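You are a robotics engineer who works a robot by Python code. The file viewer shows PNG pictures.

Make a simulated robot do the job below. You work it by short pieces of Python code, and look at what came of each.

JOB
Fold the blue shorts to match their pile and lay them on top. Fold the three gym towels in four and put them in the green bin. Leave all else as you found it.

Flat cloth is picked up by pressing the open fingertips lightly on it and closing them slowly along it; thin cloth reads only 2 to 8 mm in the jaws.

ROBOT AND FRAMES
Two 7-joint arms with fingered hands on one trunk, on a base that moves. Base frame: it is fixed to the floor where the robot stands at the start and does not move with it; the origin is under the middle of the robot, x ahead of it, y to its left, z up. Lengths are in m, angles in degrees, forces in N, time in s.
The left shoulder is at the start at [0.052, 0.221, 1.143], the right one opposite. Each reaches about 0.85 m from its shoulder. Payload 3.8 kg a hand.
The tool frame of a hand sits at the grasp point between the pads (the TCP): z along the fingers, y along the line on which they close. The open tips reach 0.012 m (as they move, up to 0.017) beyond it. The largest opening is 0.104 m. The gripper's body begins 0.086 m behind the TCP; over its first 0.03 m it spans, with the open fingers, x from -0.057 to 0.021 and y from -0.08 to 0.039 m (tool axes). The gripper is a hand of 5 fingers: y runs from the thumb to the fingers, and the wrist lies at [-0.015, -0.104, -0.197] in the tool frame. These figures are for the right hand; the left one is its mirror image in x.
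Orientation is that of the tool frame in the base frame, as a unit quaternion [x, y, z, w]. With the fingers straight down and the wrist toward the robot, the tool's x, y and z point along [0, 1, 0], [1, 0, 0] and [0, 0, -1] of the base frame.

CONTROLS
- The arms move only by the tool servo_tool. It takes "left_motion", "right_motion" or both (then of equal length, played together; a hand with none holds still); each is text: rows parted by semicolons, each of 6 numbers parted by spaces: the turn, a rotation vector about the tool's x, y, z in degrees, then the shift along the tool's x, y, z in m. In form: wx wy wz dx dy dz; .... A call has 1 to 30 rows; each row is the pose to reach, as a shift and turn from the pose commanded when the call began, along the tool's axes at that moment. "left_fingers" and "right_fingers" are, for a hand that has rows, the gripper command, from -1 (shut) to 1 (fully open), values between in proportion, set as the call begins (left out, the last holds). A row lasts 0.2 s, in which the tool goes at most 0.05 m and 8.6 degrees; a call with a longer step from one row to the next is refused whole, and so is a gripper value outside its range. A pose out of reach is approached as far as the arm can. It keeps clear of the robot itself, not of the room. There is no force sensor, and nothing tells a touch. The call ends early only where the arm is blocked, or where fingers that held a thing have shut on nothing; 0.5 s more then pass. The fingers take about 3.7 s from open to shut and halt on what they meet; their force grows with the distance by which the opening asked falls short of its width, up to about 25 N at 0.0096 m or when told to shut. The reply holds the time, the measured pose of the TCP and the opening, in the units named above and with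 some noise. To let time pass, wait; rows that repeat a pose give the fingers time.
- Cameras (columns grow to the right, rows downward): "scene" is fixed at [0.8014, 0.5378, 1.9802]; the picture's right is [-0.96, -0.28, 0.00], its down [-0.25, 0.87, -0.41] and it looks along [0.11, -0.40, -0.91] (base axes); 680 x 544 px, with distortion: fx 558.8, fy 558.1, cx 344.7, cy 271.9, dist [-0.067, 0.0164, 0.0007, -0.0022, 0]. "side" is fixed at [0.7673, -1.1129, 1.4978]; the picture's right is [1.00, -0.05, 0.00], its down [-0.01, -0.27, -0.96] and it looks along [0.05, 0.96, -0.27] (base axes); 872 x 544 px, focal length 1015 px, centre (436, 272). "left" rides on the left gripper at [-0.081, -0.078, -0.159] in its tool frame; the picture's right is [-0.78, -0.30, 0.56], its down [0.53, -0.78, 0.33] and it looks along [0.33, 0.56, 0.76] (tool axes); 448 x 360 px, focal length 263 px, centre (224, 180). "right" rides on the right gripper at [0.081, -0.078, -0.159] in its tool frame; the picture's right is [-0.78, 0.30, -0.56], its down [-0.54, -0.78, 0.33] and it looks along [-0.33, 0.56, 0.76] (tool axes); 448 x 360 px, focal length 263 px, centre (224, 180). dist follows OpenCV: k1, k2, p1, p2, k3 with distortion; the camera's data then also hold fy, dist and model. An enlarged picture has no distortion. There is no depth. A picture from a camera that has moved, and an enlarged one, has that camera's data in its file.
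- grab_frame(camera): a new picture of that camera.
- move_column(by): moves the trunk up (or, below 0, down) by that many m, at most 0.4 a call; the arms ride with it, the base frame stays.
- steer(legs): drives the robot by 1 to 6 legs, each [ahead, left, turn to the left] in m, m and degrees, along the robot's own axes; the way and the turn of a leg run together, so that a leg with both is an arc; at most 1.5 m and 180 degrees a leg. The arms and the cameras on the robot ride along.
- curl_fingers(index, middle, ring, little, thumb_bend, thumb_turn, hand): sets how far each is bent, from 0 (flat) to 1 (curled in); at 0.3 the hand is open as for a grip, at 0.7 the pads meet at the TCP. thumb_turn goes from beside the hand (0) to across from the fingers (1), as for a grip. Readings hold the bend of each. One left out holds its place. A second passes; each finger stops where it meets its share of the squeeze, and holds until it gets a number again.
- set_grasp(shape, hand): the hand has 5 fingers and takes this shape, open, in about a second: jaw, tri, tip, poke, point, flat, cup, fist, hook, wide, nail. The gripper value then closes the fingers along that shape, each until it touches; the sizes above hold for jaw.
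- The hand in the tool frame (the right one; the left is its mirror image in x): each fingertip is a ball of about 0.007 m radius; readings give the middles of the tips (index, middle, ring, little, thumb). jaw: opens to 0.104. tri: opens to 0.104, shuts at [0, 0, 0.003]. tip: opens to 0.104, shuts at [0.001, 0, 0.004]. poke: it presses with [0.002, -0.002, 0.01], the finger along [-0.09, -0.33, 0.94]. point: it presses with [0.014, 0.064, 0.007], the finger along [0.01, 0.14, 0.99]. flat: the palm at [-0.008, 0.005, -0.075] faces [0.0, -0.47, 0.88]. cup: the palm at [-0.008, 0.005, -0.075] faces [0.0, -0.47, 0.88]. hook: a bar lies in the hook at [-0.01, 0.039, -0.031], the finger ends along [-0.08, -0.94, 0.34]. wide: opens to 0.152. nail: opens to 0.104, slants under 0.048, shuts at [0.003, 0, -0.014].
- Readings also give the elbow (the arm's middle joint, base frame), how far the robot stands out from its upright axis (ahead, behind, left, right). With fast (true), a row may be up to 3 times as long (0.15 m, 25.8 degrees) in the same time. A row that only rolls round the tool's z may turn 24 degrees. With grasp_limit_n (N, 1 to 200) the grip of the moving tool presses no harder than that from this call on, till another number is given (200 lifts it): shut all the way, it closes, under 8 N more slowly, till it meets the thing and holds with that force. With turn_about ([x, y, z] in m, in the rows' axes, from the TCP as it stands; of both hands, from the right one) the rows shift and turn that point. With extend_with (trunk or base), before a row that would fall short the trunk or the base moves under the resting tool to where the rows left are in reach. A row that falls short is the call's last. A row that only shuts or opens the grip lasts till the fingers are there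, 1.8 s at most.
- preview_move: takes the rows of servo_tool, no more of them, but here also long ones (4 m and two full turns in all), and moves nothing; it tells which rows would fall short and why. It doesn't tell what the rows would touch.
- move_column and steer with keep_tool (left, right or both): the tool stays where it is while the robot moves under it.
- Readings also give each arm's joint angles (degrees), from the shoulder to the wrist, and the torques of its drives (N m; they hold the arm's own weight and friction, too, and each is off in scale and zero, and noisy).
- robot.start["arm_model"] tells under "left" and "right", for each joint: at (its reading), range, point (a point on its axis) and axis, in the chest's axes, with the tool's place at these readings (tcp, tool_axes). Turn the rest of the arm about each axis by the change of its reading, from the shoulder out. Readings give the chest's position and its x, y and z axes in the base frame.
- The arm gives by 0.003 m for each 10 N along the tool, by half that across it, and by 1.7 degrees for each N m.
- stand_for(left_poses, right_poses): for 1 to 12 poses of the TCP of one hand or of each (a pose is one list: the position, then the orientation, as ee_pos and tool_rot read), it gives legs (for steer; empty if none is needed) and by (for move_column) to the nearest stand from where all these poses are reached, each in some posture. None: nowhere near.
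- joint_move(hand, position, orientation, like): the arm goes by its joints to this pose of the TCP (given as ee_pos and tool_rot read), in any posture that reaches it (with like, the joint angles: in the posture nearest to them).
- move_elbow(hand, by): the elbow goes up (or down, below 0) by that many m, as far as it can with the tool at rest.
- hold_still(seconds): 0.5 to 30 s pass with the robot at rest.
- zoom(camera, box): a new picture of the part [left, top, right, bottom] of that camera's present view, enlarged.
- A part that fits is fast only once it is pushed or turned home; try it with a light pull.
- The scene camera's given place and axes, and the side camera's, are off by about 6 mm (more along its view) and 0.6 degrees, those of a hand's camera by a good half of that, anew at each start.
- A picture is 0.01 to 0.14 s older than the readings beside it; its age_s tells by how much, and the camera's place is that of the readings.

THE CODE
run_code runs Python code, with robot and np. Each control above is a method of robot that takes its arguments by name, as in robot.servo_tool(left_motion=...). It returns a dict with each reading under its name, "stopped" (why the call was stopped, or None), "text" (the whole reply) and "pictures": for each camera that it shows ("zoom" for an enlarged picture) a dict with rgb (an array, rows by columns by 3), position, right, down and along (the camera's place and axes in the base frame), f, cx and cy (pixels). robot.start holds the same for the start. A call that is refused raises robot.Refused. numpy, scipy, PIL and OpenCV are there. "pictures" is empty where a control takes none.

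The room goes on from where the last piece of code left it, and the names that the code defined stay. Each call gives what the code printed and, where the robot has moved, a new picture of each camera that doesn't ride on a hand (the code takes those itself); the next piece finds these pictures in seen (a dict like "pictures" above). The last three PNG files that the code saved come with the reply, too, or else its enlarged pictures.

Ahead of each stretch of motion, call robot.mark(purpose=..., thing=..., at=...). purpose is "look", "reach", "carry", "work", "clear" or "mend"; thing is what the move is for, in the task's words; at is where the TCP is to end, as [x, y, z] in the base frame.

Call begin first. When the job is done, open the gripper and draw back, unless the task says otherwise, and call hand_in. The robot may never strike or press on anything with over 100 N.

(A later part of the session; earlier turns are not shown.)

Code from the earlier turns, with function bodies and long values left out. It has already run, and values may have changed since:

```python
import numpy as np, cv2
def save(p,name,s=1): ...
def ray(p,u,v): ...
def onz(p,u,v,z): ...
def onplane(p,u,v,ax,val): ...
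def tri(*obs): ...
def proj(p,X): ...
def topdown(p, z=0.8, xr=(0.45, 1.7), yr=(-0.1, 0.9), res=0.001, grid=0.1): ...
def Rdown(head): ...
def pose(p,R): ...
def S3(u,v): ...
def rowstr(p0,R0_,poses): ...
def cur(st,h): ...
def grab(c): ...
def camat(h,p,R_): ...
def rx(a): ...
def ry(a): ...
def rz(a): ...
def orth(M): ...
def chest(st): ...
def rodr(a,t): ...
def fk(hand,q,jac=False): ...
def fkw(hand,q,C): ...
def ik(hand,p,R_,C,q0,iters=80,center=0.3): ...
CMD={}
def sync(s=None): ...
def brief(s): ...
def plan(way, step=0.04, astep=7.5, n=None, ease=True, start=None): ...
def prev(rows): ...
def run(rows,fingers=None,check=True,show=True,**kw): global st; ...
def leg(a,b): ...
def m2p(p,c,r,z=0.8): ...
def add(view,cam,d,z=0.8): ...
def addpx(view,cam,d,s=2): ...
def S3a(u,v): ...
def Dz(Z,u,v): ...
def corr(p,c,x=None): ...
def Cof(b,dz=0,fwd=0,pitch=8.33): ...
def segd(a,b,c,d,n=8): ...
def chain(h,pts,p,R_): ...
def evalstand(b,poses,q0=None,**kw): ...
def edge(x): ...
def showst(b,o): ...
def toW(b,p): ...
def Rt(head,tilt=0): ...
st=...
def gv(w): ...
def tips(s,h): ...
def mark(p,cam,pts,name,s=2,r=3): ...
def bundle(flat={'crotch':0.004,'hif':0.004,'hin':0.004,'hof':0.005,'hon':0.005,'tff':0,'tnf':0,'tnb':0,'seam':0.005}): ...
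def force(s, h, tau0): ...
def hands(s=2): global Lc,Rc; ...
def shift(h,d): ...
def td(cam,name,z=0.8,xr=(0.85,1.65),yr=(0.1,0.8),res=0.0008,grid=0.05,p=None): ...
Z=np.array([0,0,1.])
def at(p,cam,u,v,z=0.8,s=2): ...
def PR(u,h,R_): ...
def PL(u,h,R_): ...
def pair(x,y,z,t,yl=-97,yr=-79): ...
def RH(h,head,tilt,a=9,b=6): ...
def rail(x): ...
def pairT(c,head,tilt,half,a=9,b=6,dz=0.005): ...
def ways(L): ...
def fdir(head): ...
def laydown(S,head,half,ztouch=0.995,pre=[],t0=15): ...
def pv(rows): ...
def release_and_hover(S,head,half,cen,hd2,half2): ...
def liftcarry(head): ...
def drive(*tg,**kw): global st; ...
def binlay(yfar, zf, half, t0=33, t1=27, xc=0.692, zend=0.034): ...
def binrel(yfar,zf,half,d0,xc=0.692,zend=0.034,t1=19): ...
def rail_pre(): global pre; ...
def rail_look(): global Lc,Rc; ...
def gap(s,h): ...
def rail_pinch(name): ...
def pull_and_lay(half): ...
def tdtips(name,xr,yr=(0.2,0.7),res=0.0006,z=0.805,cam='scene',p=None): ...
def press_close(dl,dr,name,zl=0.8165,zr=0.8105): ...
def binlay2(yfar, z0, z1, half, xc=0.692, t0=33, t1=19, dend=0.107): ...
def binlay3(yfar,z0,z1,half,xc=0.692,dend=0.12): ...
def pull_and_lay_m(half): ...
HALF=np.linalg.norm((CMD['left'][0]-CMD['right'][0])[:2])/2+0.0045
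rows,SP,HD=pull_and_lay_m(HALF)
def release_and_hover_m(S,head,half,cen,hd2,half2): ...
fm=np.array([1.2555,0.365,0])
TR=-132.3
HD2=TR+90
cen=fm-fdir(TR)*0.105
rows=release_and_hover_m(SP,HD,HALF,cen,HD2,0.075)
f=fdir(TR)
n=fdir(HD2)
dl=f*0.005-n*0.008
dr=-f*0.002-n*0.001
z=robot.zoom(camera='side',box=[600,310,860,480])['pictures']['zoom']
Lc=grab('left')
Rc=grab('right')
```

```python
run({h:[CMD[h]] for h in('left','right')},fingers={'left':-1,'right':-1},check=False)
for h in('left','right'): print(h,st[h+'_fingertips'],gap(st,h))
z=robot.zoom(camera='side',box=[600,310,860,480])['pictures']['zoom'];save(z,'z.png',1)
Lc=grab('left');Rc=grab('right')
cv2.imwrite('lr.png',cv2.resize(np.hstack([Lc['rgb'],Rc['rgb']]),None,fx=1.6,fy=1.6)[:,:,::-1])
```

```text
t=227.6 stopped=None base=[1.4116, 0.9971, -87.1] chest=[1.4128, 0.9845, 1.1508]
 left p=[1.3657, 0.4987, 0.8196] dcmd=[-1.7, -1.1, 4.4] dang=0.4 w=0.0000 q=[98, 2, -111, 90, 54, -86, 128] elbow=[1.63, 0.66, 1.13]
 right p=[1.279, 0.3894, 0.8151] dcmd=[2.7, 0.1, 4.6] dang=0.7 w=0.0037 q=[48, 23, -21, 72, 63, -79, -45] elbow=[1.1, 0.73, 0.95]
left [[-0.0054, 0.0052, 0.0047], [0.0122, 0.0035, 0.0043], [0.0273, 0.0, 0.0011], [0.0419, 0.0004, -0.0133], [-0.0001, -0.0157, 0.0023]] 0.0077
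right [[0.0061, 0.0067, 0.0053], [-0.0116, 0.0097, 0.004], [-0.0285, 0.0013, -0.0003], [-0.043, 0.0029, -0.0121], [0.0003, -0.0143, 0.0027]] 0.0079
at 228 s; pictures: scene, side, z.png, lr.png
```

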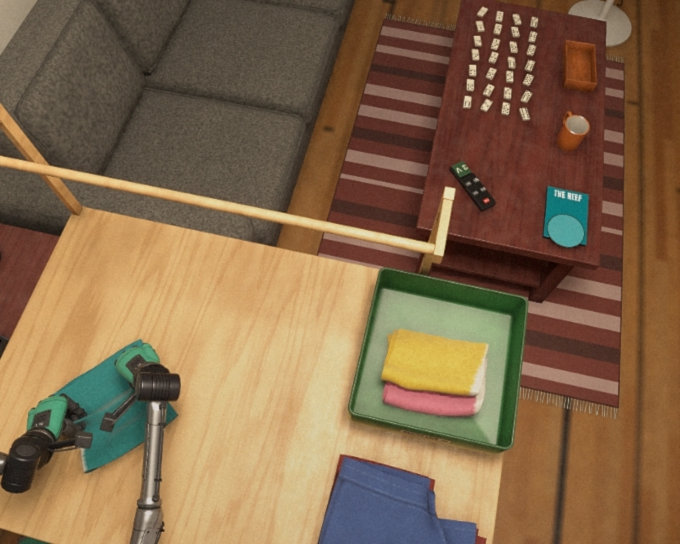

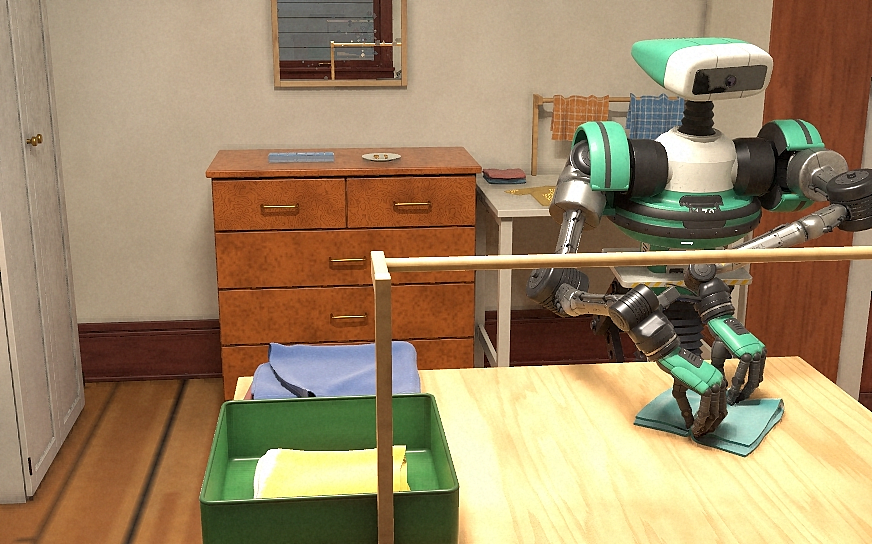

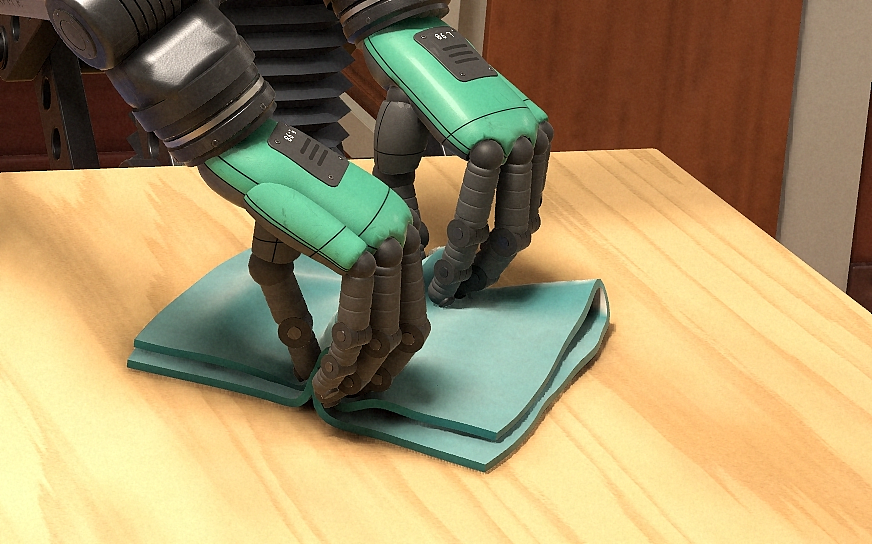

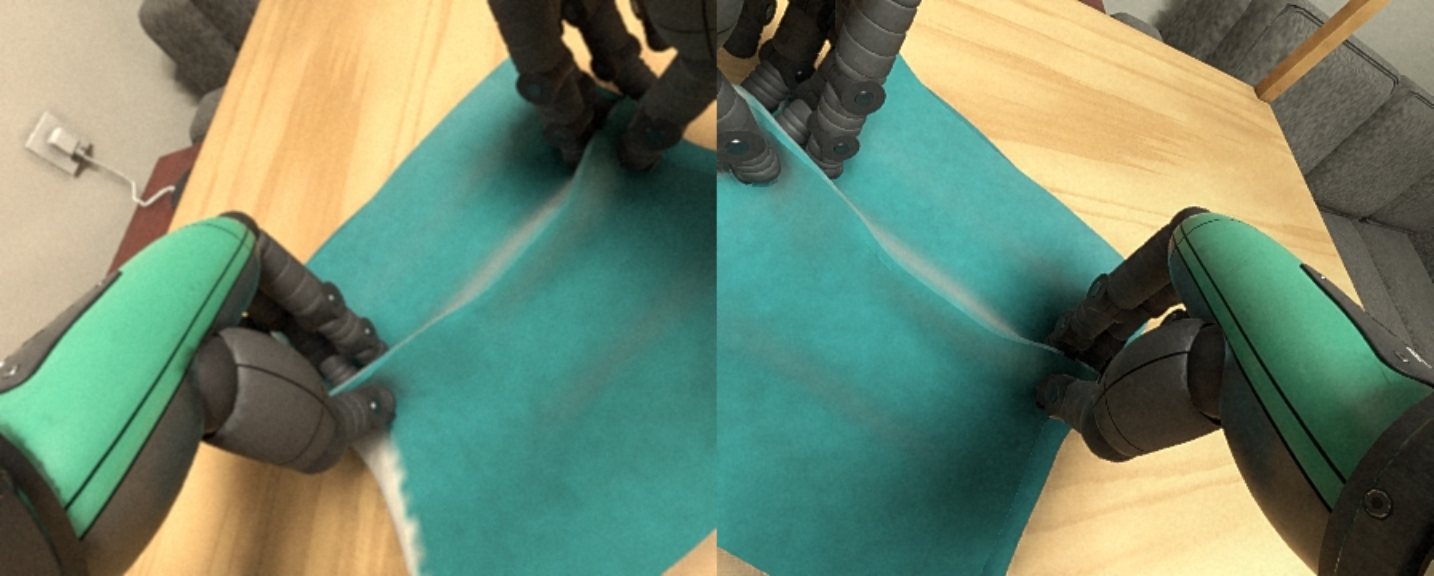

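```python
def liftcarry_m(head):
    b=st['robot x, y, heading']
    c=(CMD['left'][0]+CMD['right'][0])/2-Z*0.003;half=np.linalg.norm((CMD['left'][0]-CMD['right'][0])[:2])/2
    a={h:[shift(h,[0,0,z]) for z in(0.005,0.014,0.032,0.058,0.088)] for h in('left','right')}
    e=toW(b,[0.60,0,1.015])
    bb=plan(ways([pairT(c+Z*0.125+(e-c)*np.array([0.12,0.12,0]),head-6,1,half+0.001,5.5,13),pairT(e,b[2],10,half+0.002,8,10)]),step=0.035,start={h:a[h][-1] for h in a})
    return {h:a[h]+bb[h] for h in a},half+0.002
rows,HALF=liftcarry_m(HD2);print(HALF,len(rows['left']))
robot.mark(purpose='work',thing='teal gym towel',at=[float(v) for v in rows['left'][-1][0]])
run(rows)
for h in('left','right'): print(h,gap(st,h))
z=robot.zoom(camera='side',box=[640,220,872,420])['pictures']['zoom'];save(z,'z.png',1)
Lc=grab('left');Rc=grab('right')
cv2.imwrite('lr.png',cv2.resize(np.hstack([Lc['rgb'],Rc['rgb']]),None,fx=1.6,fy=1.6)[:,:,::-1])
z=robot.zoom(camera='scene',box=[340,260,540,460])['pictures']['zoom'];save(z,'z2.png',1)
```

```text
0.07358561307972428 13
t=231.1 stopped=None base=[1.4116, 0.997, -87.1] chest=[1.4126, 0.9833, 1.1523]
 left p=[1.5141, 0.4022, 1.0206] dcmd=[-1.3, 0.6, 0.6] dang=0.1 w=0.0000 q=[114, 43, -102, 105, 62, -54, 66] elbow=[1.83, 0.74, 1.21]
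 right p=[1.3694, 0.3934, 1.0141] dcmd=[0.9, -0.7, -0.9] dang=0.2 w=0.0000 q=[54, 17, -27, 105, 25, -90, 28] elbow=[1.13, 0.71, 0.97]
left 0.0067
right 0.0062
at 232 s; pictures: scene, side, z.png, lr.png, z2.png
```

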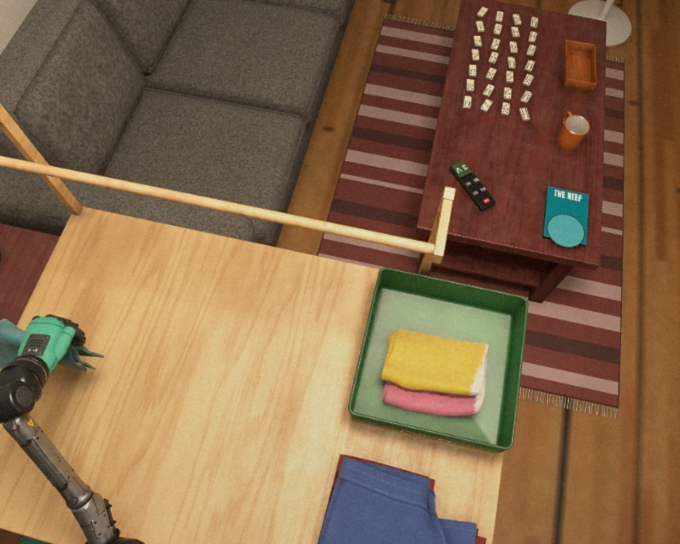

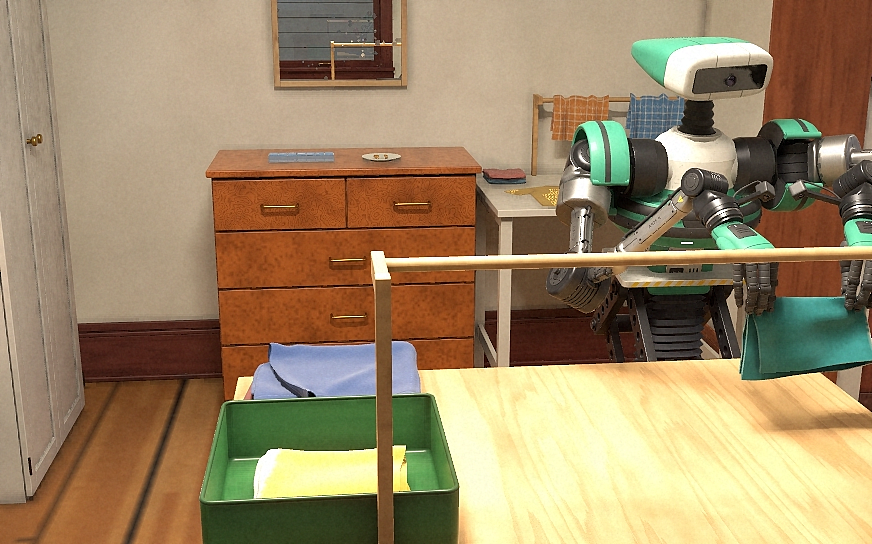

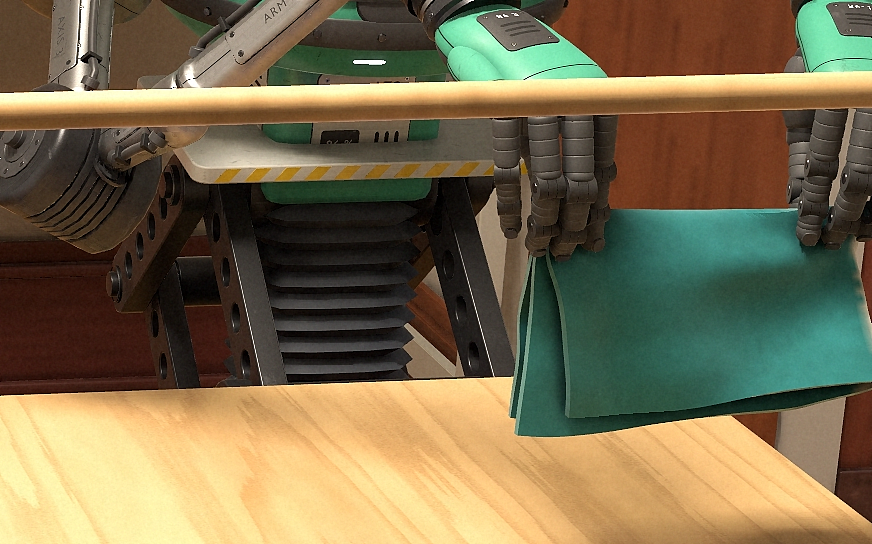

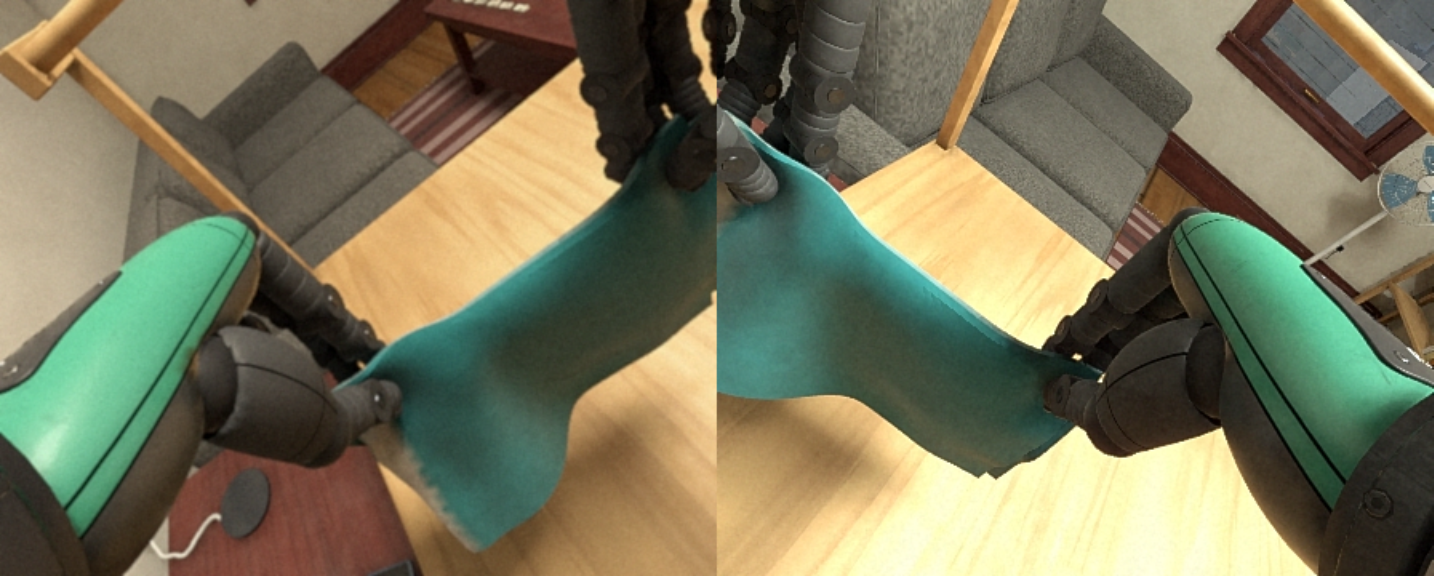

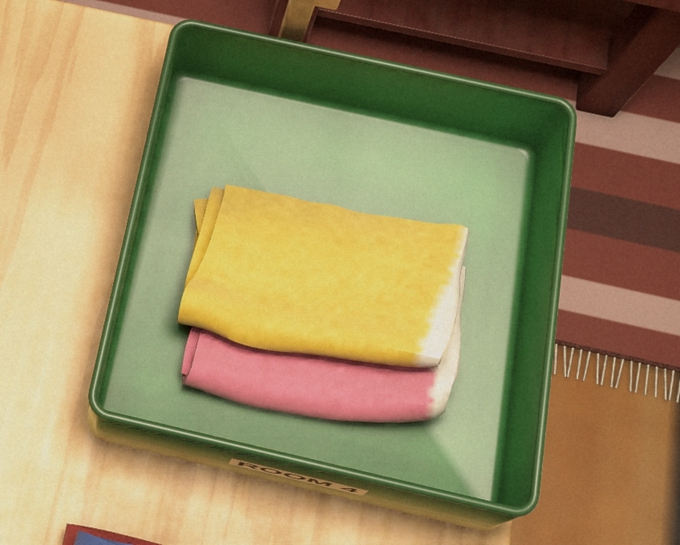

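```python
robot.mark(purpose='carry',thing='teal gym towel',at=[0.766,0.215,0.88])
drive((0.678,0.942,-87))
for h in('left','right'): print(h,gap(st,h))
for yf in (0.095,0.08,0.065):
    print(yf,prev(binlay3(yf,0.812,0.845,HALF)))
z=robot.zoom(camera='side',box=[180,230,500,544])['pictures']['zoom'];save(z,'z.png',1)
Lc=grab('left');Rc=grab('right')
cv2.imwrite('lr.png',cv2.resize(np.hstack([Lc['rgb'],Rc['rgb']]),None,fx=1.6,fy=1.6)[:,:,::-1])
```

```text
t=236.3 stopped=None base=[0.6773, 0.9309, -85.8] chest=[0.6772, 0.9202, 1.1525]
 left p=[0.79, 0.3404, 1.0202] dcmd=[-1.4, 0.6, 0.6] dang=0.0 w=0.0000 q=[114, 43, -102, 105, 62, -54, 66] elbow=[1.1, 0.69, 1.21]
 right p=[0.6451, 0.3295, 1.0139] dcmd=[1.0, -0.7, -0.9] dang=0.0 w=0.0000 q=[54, 17, -27, 105, 25, -90, 28] elbow=[0.4, 0.64, 0.97]
left 0.0073
right 0.0062
0.095 every row is in reach
0.08 left hand would fall short: row 9, 10, 11 (row 9: the arm is stretched; short by 0.01 m and 0.0 degrees; another posture of the arm reaches the last pose; with extend_with the robot looks for a place from which the rows are in reach)
0.065 left hand would fall short: row 9, 10, 11, 12 (row 9: the arm is stretched; short by 0.034 m and 1.0 degrees; another posture of the arm reaches the last pose; with extend_with the robot looks for a place from which the rows are in reach) | right hand would fall short: row 9, 10, 11 (row 9: the arm is stretched; short by 0.008 m and 0.0 degrees; another posture of the arm reaches the last pose; with extend_with the robot looks for a place from which the rows are in reach)
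at 237 s; pictures: scene, side, z.png, lr.png
```

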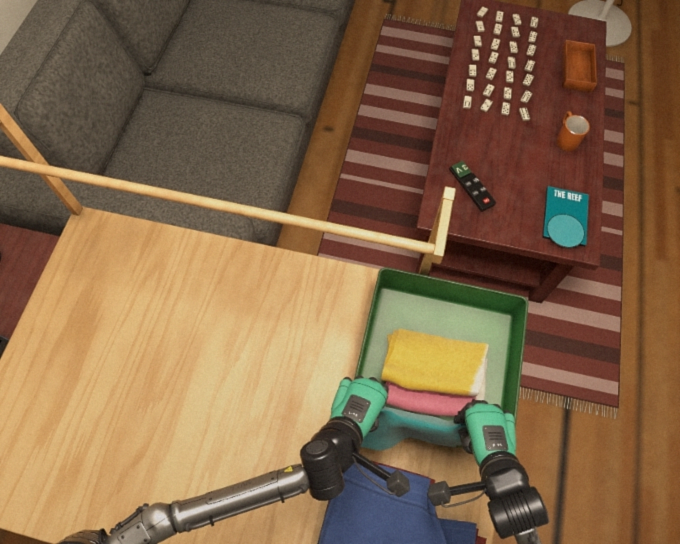

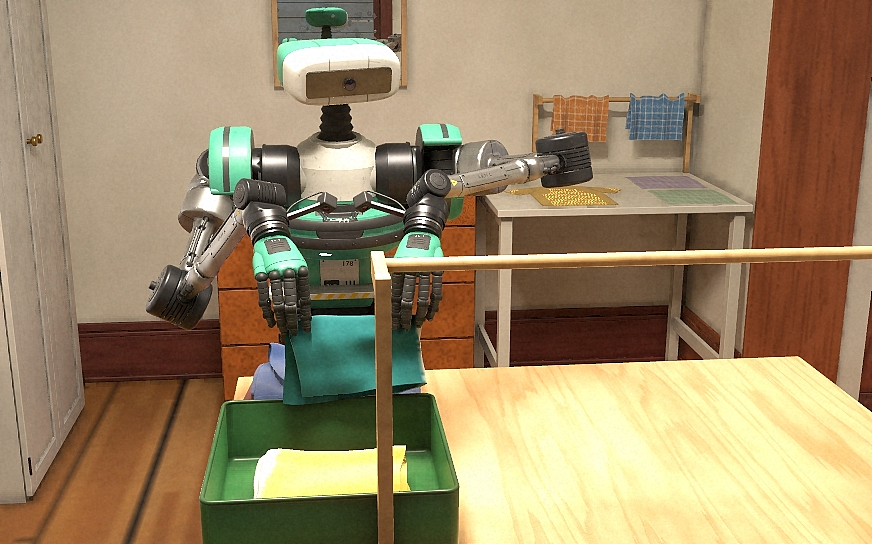

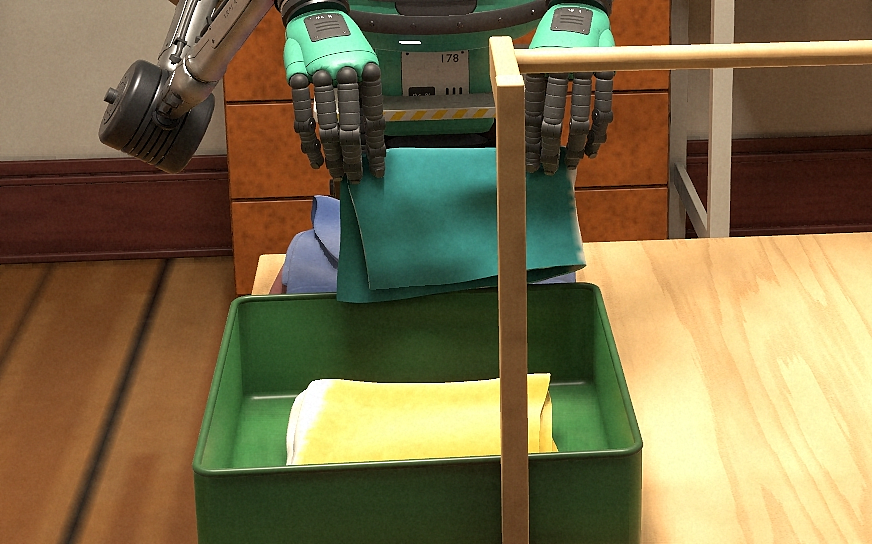

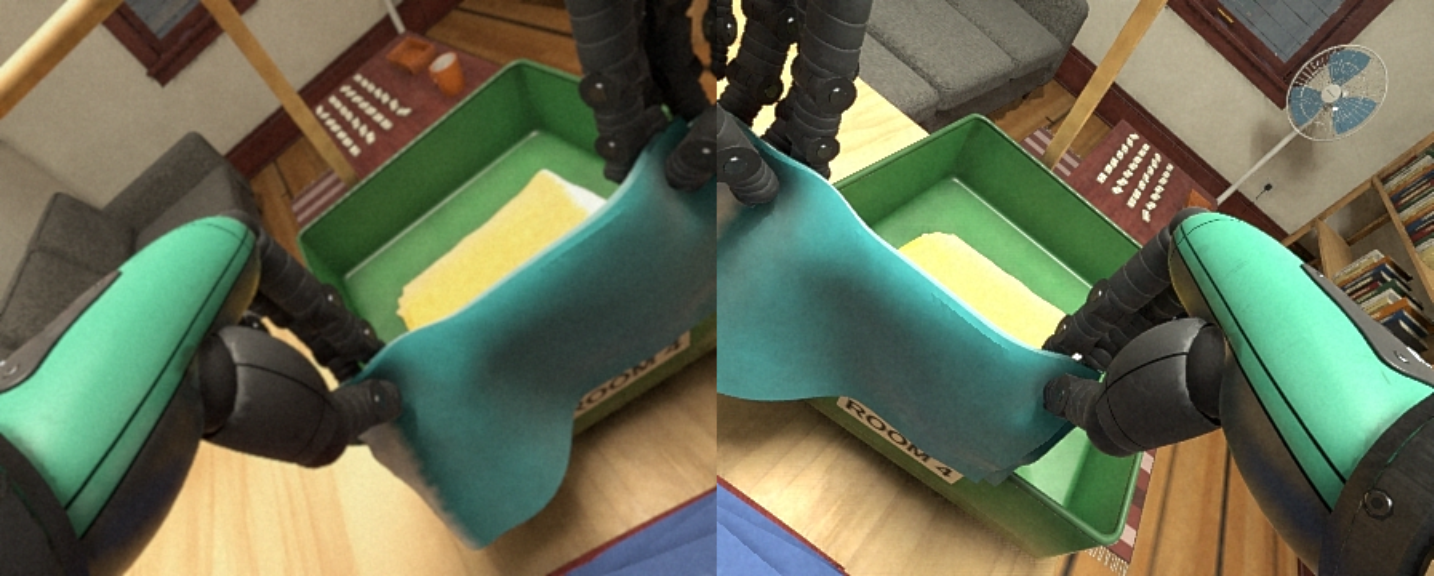

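```python
def binlay4(yfar,half,xc=0.692):
    f=fdir(-87.3);o=np.array([xc,0.169,0])+f*(0.169-yfar)
    P=lambda d,z,t:pairT(o-f*d+Z*z,-87.3,t,half,6.5,12)
    a=plan(ways([P(0.12,1.014,24),P(0.02,0.972,35),P(-0.002,0.922,37)]),step=0.035)
    b=plan(ways([P(0.012,0.907,35),P(0.04,0.900,32),P(0.07,0.889,27),P(0.10,0.880,22)]),step=0.018,start={h:a[h][-1] for h in a},ease=False)
    return {h:a[h]+b[h] for h in a}
for YF in (0.085,0.088,0.091,0.095):
    rows=binlay4(YF,HALF);t=prev(rows)
    if 'short' not in t: break
print(YF,t,len(rows['left']))
robot.mark(purpose='carry',thing='teal gym towel',at=[float(v) for v in rows['left'][-1][0]])
run(rows)
for h in('left','right'): print(h,gap(st,h))
z=robot.zoom(camera='side',box=[180,330,480,544])['pictures']['zoom'];save(z,'z.png',1)
Lc=grab('left');Rc=grab('right')
cv2.imwrite('lr.png',cv2.resize(np.hstack([Lc['rgb'],Rc['rgb']]),None,fx=1.6,fy=1.6)[:,:,::-1])
z=robot.zoom(camera='scene',box=[340,260,540,460])['pictures']['zoom'];save(z,'z2.png',1)
```

```text
0.091 every row is in reach 17
t=241.6 stopped=None base=[0.6773, 0.9309, -85.8] chest=[0.6777, 0.9206, 1.1528]
 left p=[0.7634, 0.1958, 0.8861] dcmd=[-1.1, 1.4, 1.1] dang=0.4 w=0.0000 q=[87, 21, -93, 65, 34, -33, 62] elbow=[1.0, 0.63, 1.09]
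 right p=[0.6193, 0.1881, 0.8789] dcmd=[1.8, 0.6, -1.1] dang=0.2 w=0.0000 q=[53, 15, -32, 71, 20, -46, 17] elbow=[0.42, 0.64, 0.96]
left 0.0049
right 0.0068
at 242 s; pictures: scene, side, z.png, lr.png, z2.png
```

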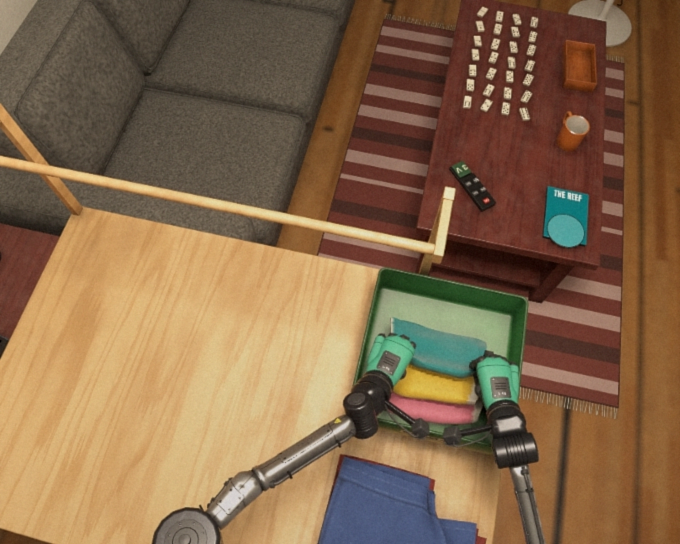

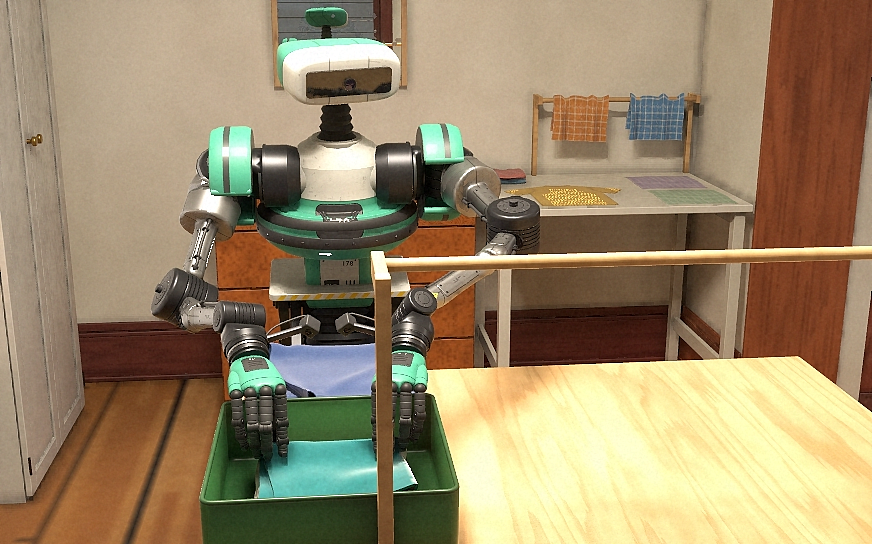

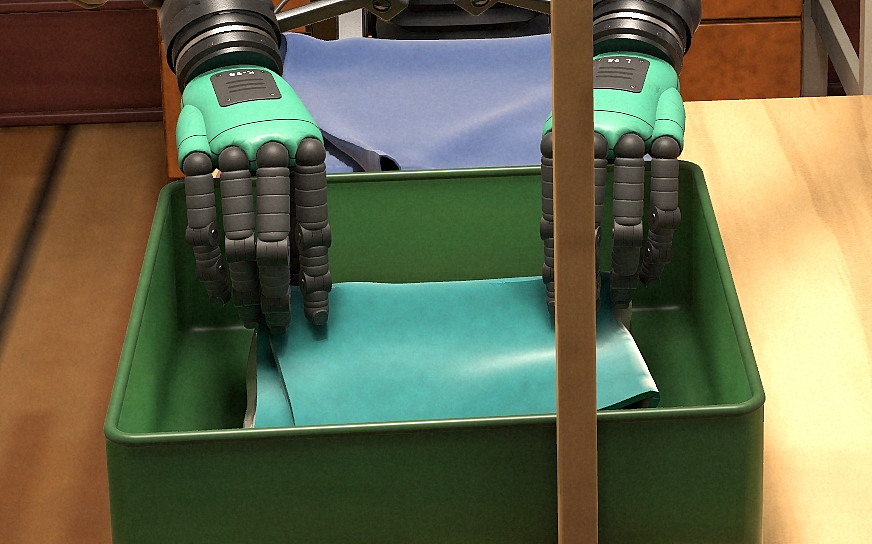

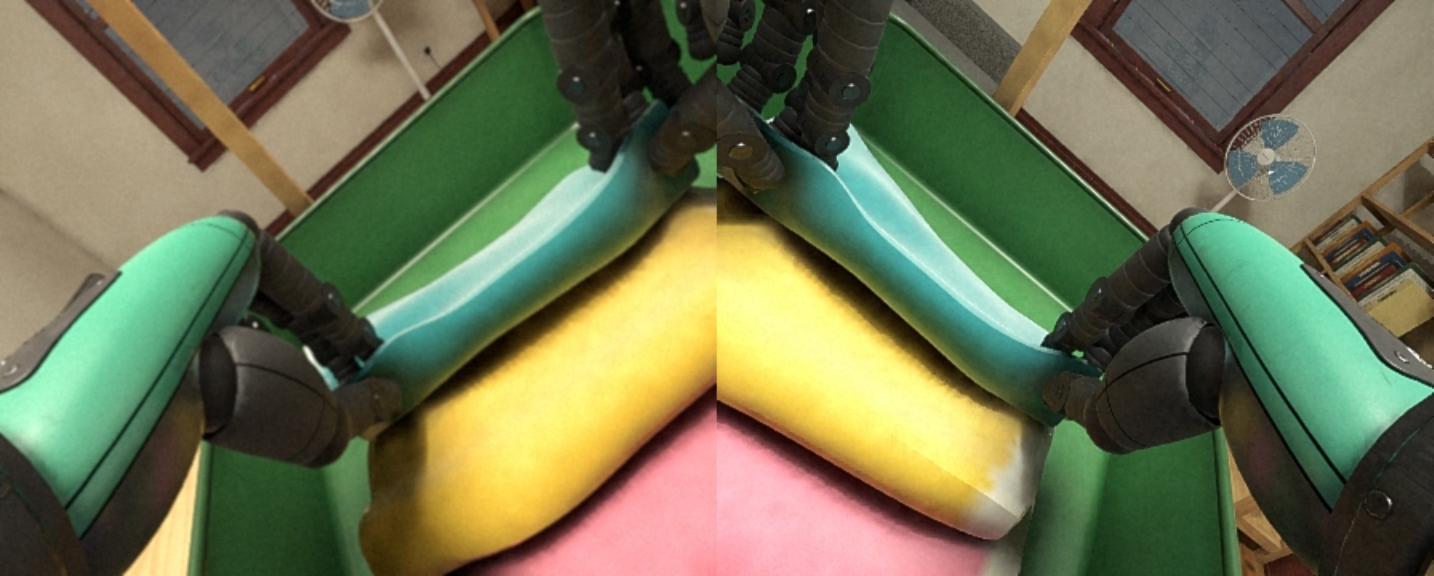

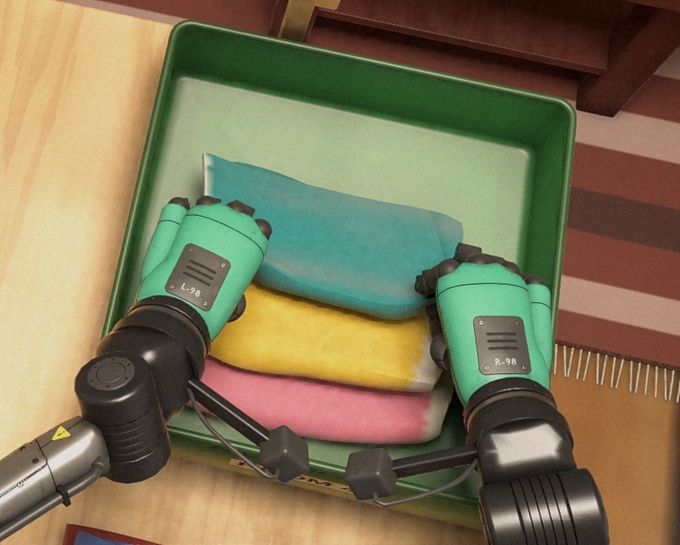

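```python
z=robot.zoom(camera='side',box=[240,430,330,510])['pictures']['zoom'];save(z,'z.png',1)
z=robot.zoom(camera='side',box=[360,430,450,510])['pictures']['zoom'];save(z,'z1.png',1)
z=robot.zoom(camera='scene',box=[380,300,500,400])['pictures']['zoom'];save(z,'z2.png',1)
P,r2=binrel(YF,0.846,HALF,0.10,t1=22)
print(prev(r2),[np.round(r[0],3) for r in r2['right']])
```

```text
every row is in reach [array([0.617, 0.189, 0.881]), array([0.617, 0.19 , 0.882]), array([0.617, 0.192, 0.883]), array([0.617, 0.195, 0.885]), array([0.617, 0.198, 0.889]), array([0.617, 0.203, 0.898]), array([0.617, 0.207, 0.915]), array([0.616, 0.211, 0.95 ]), array([0.616, 0.227, 0.977]), array([0.614, 0.257, 1.   ]), array([0.613, 0.284, 1.025]), array([0.612, 0.298, 1.055]), array([0.612, 0.307, 1.09 ])]
at 242 s; pictures: scene, side, z.png, z1.png, z2.png
```

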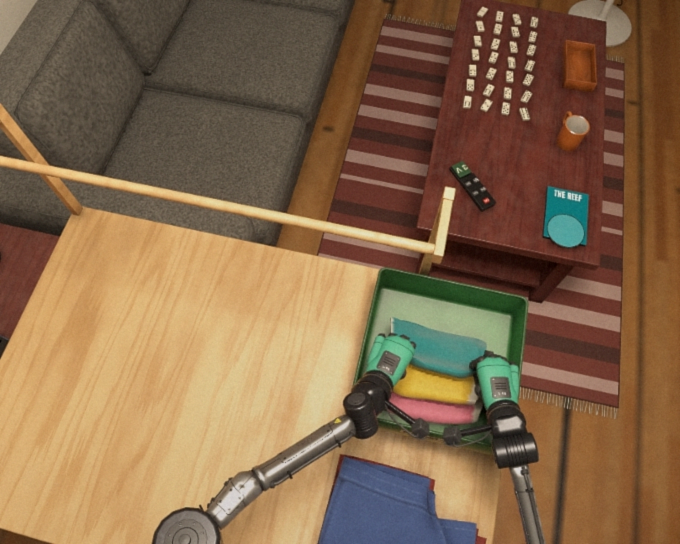

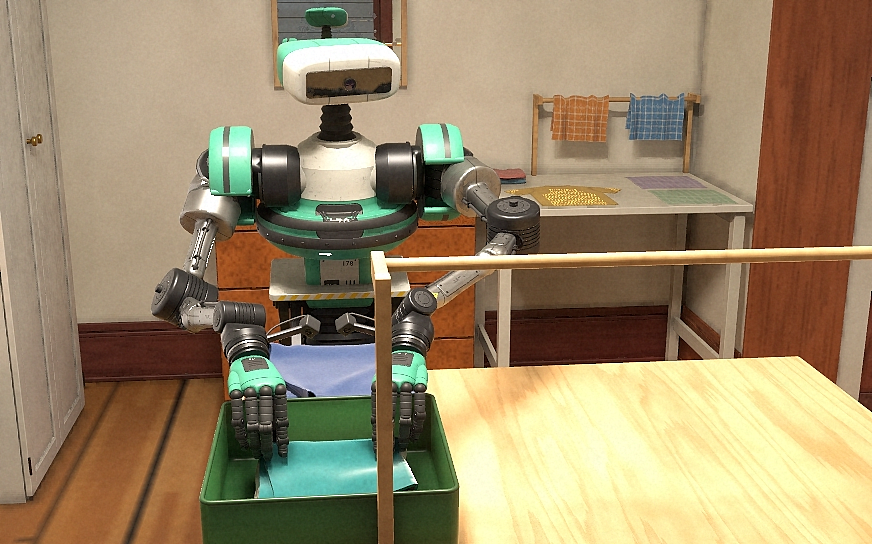

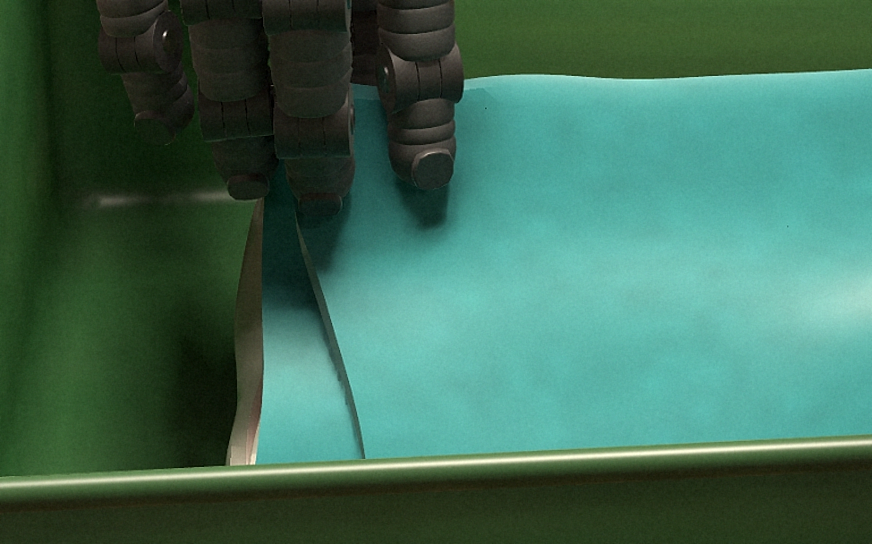

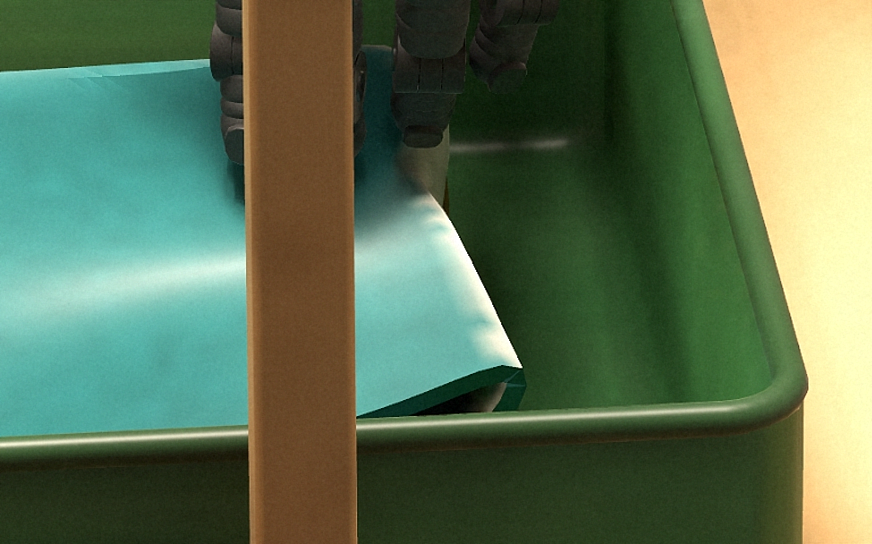

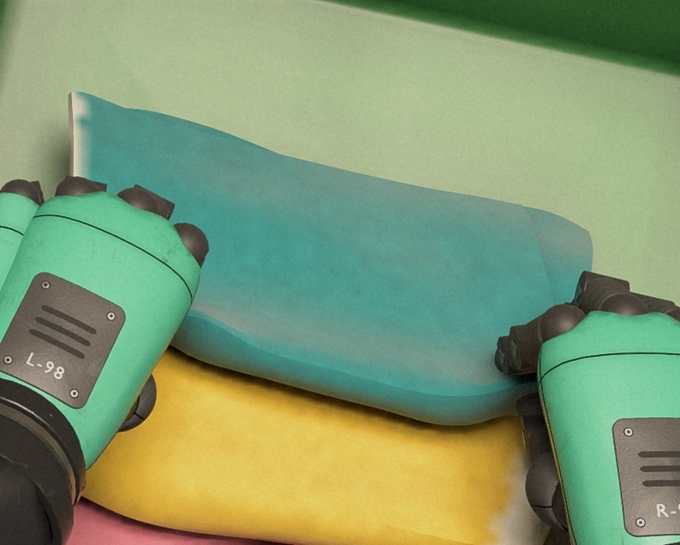

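```python
import types
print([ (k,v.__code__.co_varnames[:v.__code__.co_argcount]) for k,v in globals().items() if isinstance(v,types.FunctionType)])
zs=robot.zoom(camera='scene',box=[360,300,520,450])['pictures']['zoom']
td('scene','t.png',z=0.84,xr=(0.5,0.9),yr=(0.0,0.36),res=0.00045,p=zs)
Lc=grab('left');Rc=grab('right')
zl=robot.zoom(camera='left',box=[190,40,448,300])['pictures']['zoom'];save(zl,'zl.png',2)
zr=robot.zoom(camera='right',box=[0,40,258,300])['pictures']['zoom'];save(zr,'zr.png',2)
```

```text
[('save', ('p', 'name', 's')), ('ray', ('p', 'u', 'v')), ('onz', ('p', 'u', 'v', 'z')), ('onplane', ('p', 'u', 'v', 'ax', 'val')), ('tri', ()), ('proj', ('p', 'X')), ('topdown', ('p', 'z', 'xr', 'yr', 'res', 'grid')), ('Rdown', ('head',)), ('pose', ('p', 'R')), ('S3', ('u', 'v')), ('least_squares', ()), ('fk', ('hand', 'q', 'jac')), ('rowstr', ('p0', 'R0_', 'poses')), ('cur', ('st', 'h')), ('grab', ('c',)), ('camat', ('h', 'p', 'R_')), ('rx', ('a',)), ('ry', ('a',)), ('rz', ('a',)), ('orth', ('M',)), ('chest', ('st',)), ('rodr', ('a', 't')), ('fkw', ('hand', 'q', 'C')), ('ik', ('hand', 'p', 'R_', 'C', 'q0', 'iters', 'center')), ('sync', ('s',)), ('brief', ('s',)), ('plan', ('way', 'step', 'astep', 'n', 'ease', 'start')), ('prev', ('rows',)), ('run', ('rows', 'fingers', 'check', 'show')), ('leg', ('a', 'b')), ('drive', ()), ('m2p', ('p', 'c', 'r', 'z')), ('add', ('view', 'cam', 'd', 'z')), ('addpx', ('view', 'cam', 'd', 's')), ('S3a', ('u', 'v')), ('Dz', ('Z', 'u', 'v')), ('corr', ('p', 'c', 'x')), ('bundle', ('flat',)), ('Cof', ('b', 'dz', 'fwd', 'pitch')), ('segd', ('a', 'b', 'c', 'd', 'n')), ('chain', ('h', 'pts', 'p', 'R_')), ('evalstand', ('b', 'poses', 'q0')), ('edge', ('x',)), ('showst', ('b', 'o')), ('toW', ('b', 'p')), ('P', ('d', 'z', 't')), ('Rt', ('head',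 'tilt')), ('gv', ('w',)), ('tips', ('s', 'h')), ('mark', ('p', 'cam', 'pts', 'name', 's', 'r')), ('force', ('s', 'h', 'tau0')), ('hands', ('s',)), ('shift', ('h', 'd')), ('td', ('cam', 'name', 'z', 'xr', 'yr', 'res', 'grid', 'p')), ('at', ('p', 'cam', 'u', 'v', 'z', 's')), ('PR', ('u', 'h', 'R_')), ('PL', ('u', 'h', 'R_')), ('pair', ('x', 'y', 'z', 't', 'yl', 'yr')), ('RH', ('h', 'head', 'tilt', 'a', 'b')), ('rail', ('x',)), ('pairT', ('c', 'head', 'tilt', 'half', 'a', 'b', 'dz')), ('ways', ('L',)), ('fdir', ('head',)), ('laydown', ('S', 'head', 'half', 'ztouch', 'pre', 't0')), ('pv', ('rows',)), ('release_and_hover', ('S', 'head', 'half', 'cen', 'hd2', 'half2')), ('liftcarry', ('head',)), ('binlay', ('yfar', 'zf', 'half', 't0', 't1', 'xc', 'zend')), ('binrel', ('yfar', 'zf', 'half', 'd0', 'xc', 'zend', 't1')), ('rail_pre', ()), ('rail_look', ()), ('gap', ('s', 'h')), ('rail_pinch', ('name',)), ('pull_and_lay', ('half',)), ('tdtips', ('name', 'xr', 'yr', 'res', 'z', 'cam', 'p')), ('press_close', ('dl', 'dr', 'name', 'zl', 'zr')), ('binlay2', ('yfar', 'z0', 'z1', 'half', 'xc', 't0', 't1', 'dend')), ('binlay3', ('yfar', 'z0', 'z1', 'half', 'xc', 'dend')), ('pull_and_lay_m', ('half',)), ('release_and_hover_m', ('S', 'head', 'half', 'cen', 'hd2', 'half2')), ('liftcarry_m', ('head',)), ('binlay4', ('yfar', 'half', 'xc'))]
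at 242 s; pictures: t.png, zl.png, zr.png
```

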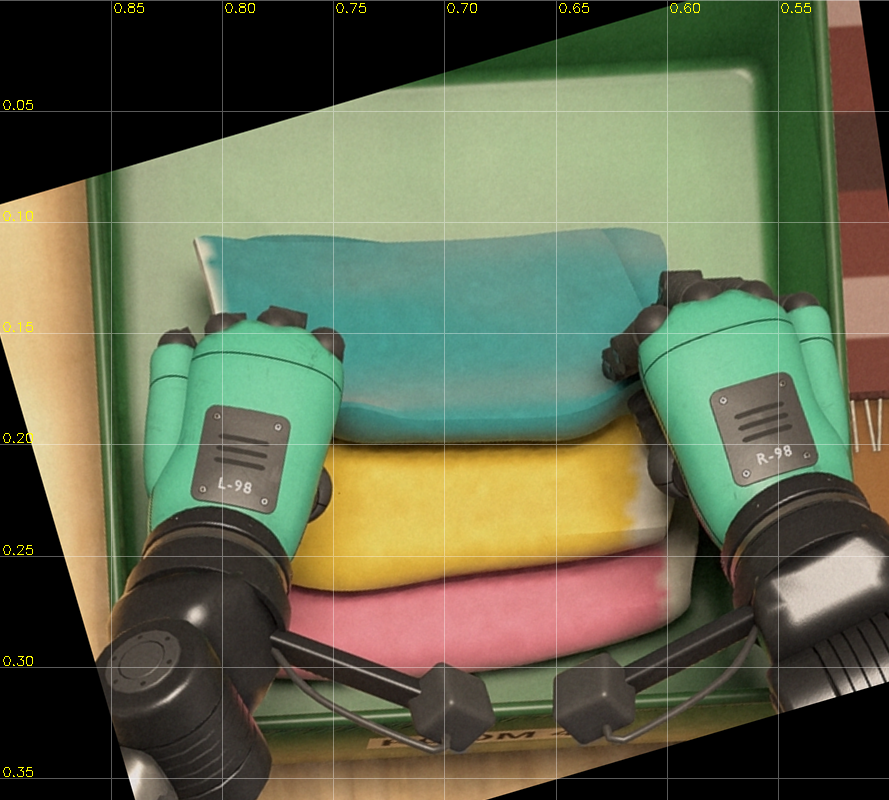

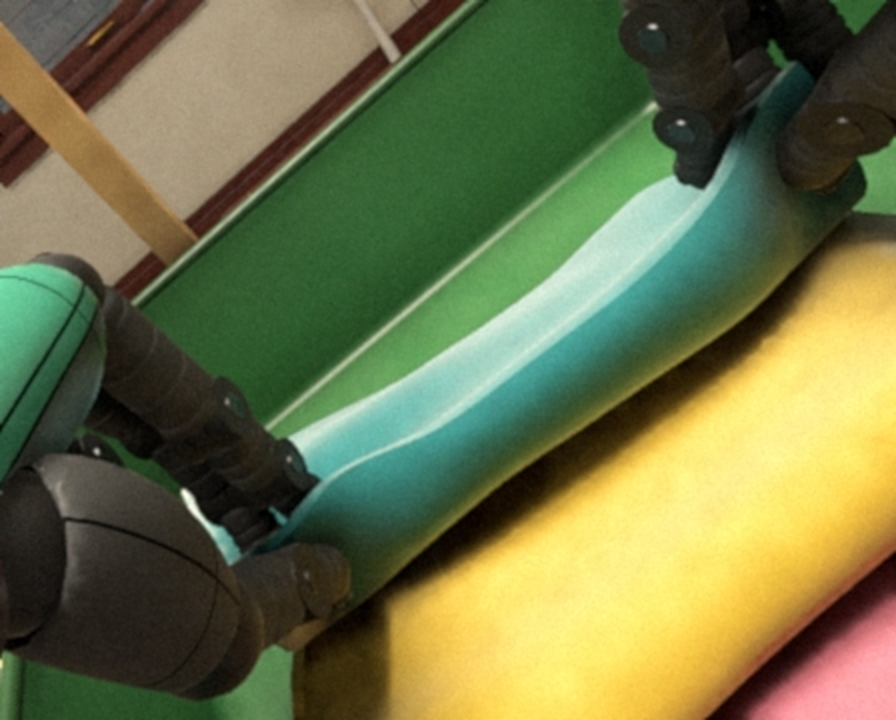

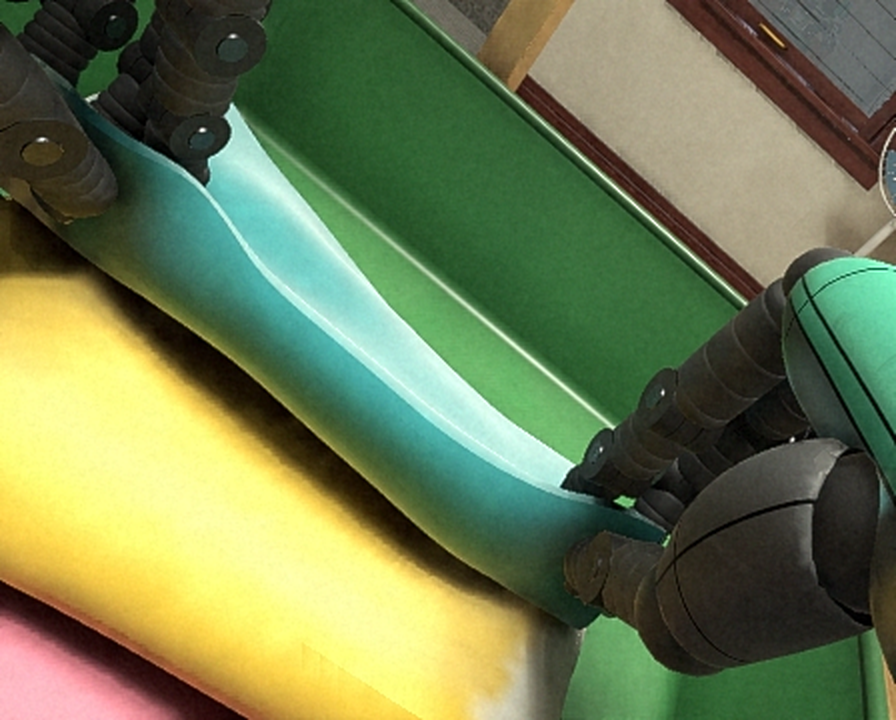

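```python
P,r2=binrel(YF,0.848,HALF,0.103,t1=22)
robot.mark(purpose='clear',thing='teal gym towel',at=[float(v) for v in r2['left'][-1][0]])
run(r2,fingers={'left':gv(0.052),'right':gv(0.052)})
zs=robot.zoom(camera='scene',box=[360,280,520,450])['pictures']['zoom'];save(zs,'z2.png',1)
z=robot.zoom(camera='side',box=[190,320,470,530])['pictures']['zoom'];save(z,'z.png',1)
Lc=grab('left');Rc=grab('right')
cv2.imwrite('lr.png',cv2.resize(np.hstack([Lc['rgb'],Rc['rgb']]),None,fx=1.6,fy=1.6)[:,:,::-1])
```

```text
t=245.1 stopped=None base=[0.6773, 0.9309, -85.8] chest=[0.6779, 0.9206, 1.1519]
 left p=[0.7587, 0.3155, 1.0965] dcmd=[-0.1, 1.2, 1.5] dang=0.3 w=0.0518 q=[108, 42, -91, 109, 35, -57, 72] elbow=[1.09, 0.67, 1.19]
 right p=[0.6136, 0.3074, 1.0899] dcmd=[1.8, 0.0, -0.1] dang=0.4 w=0.0522 q=[54, 25, -27, 114, 19, -75, 26] elbow=[0.36, 0.65, 0.98]
at 245 s; pictures: scene, side, z2.png, z.png, lr.png
```

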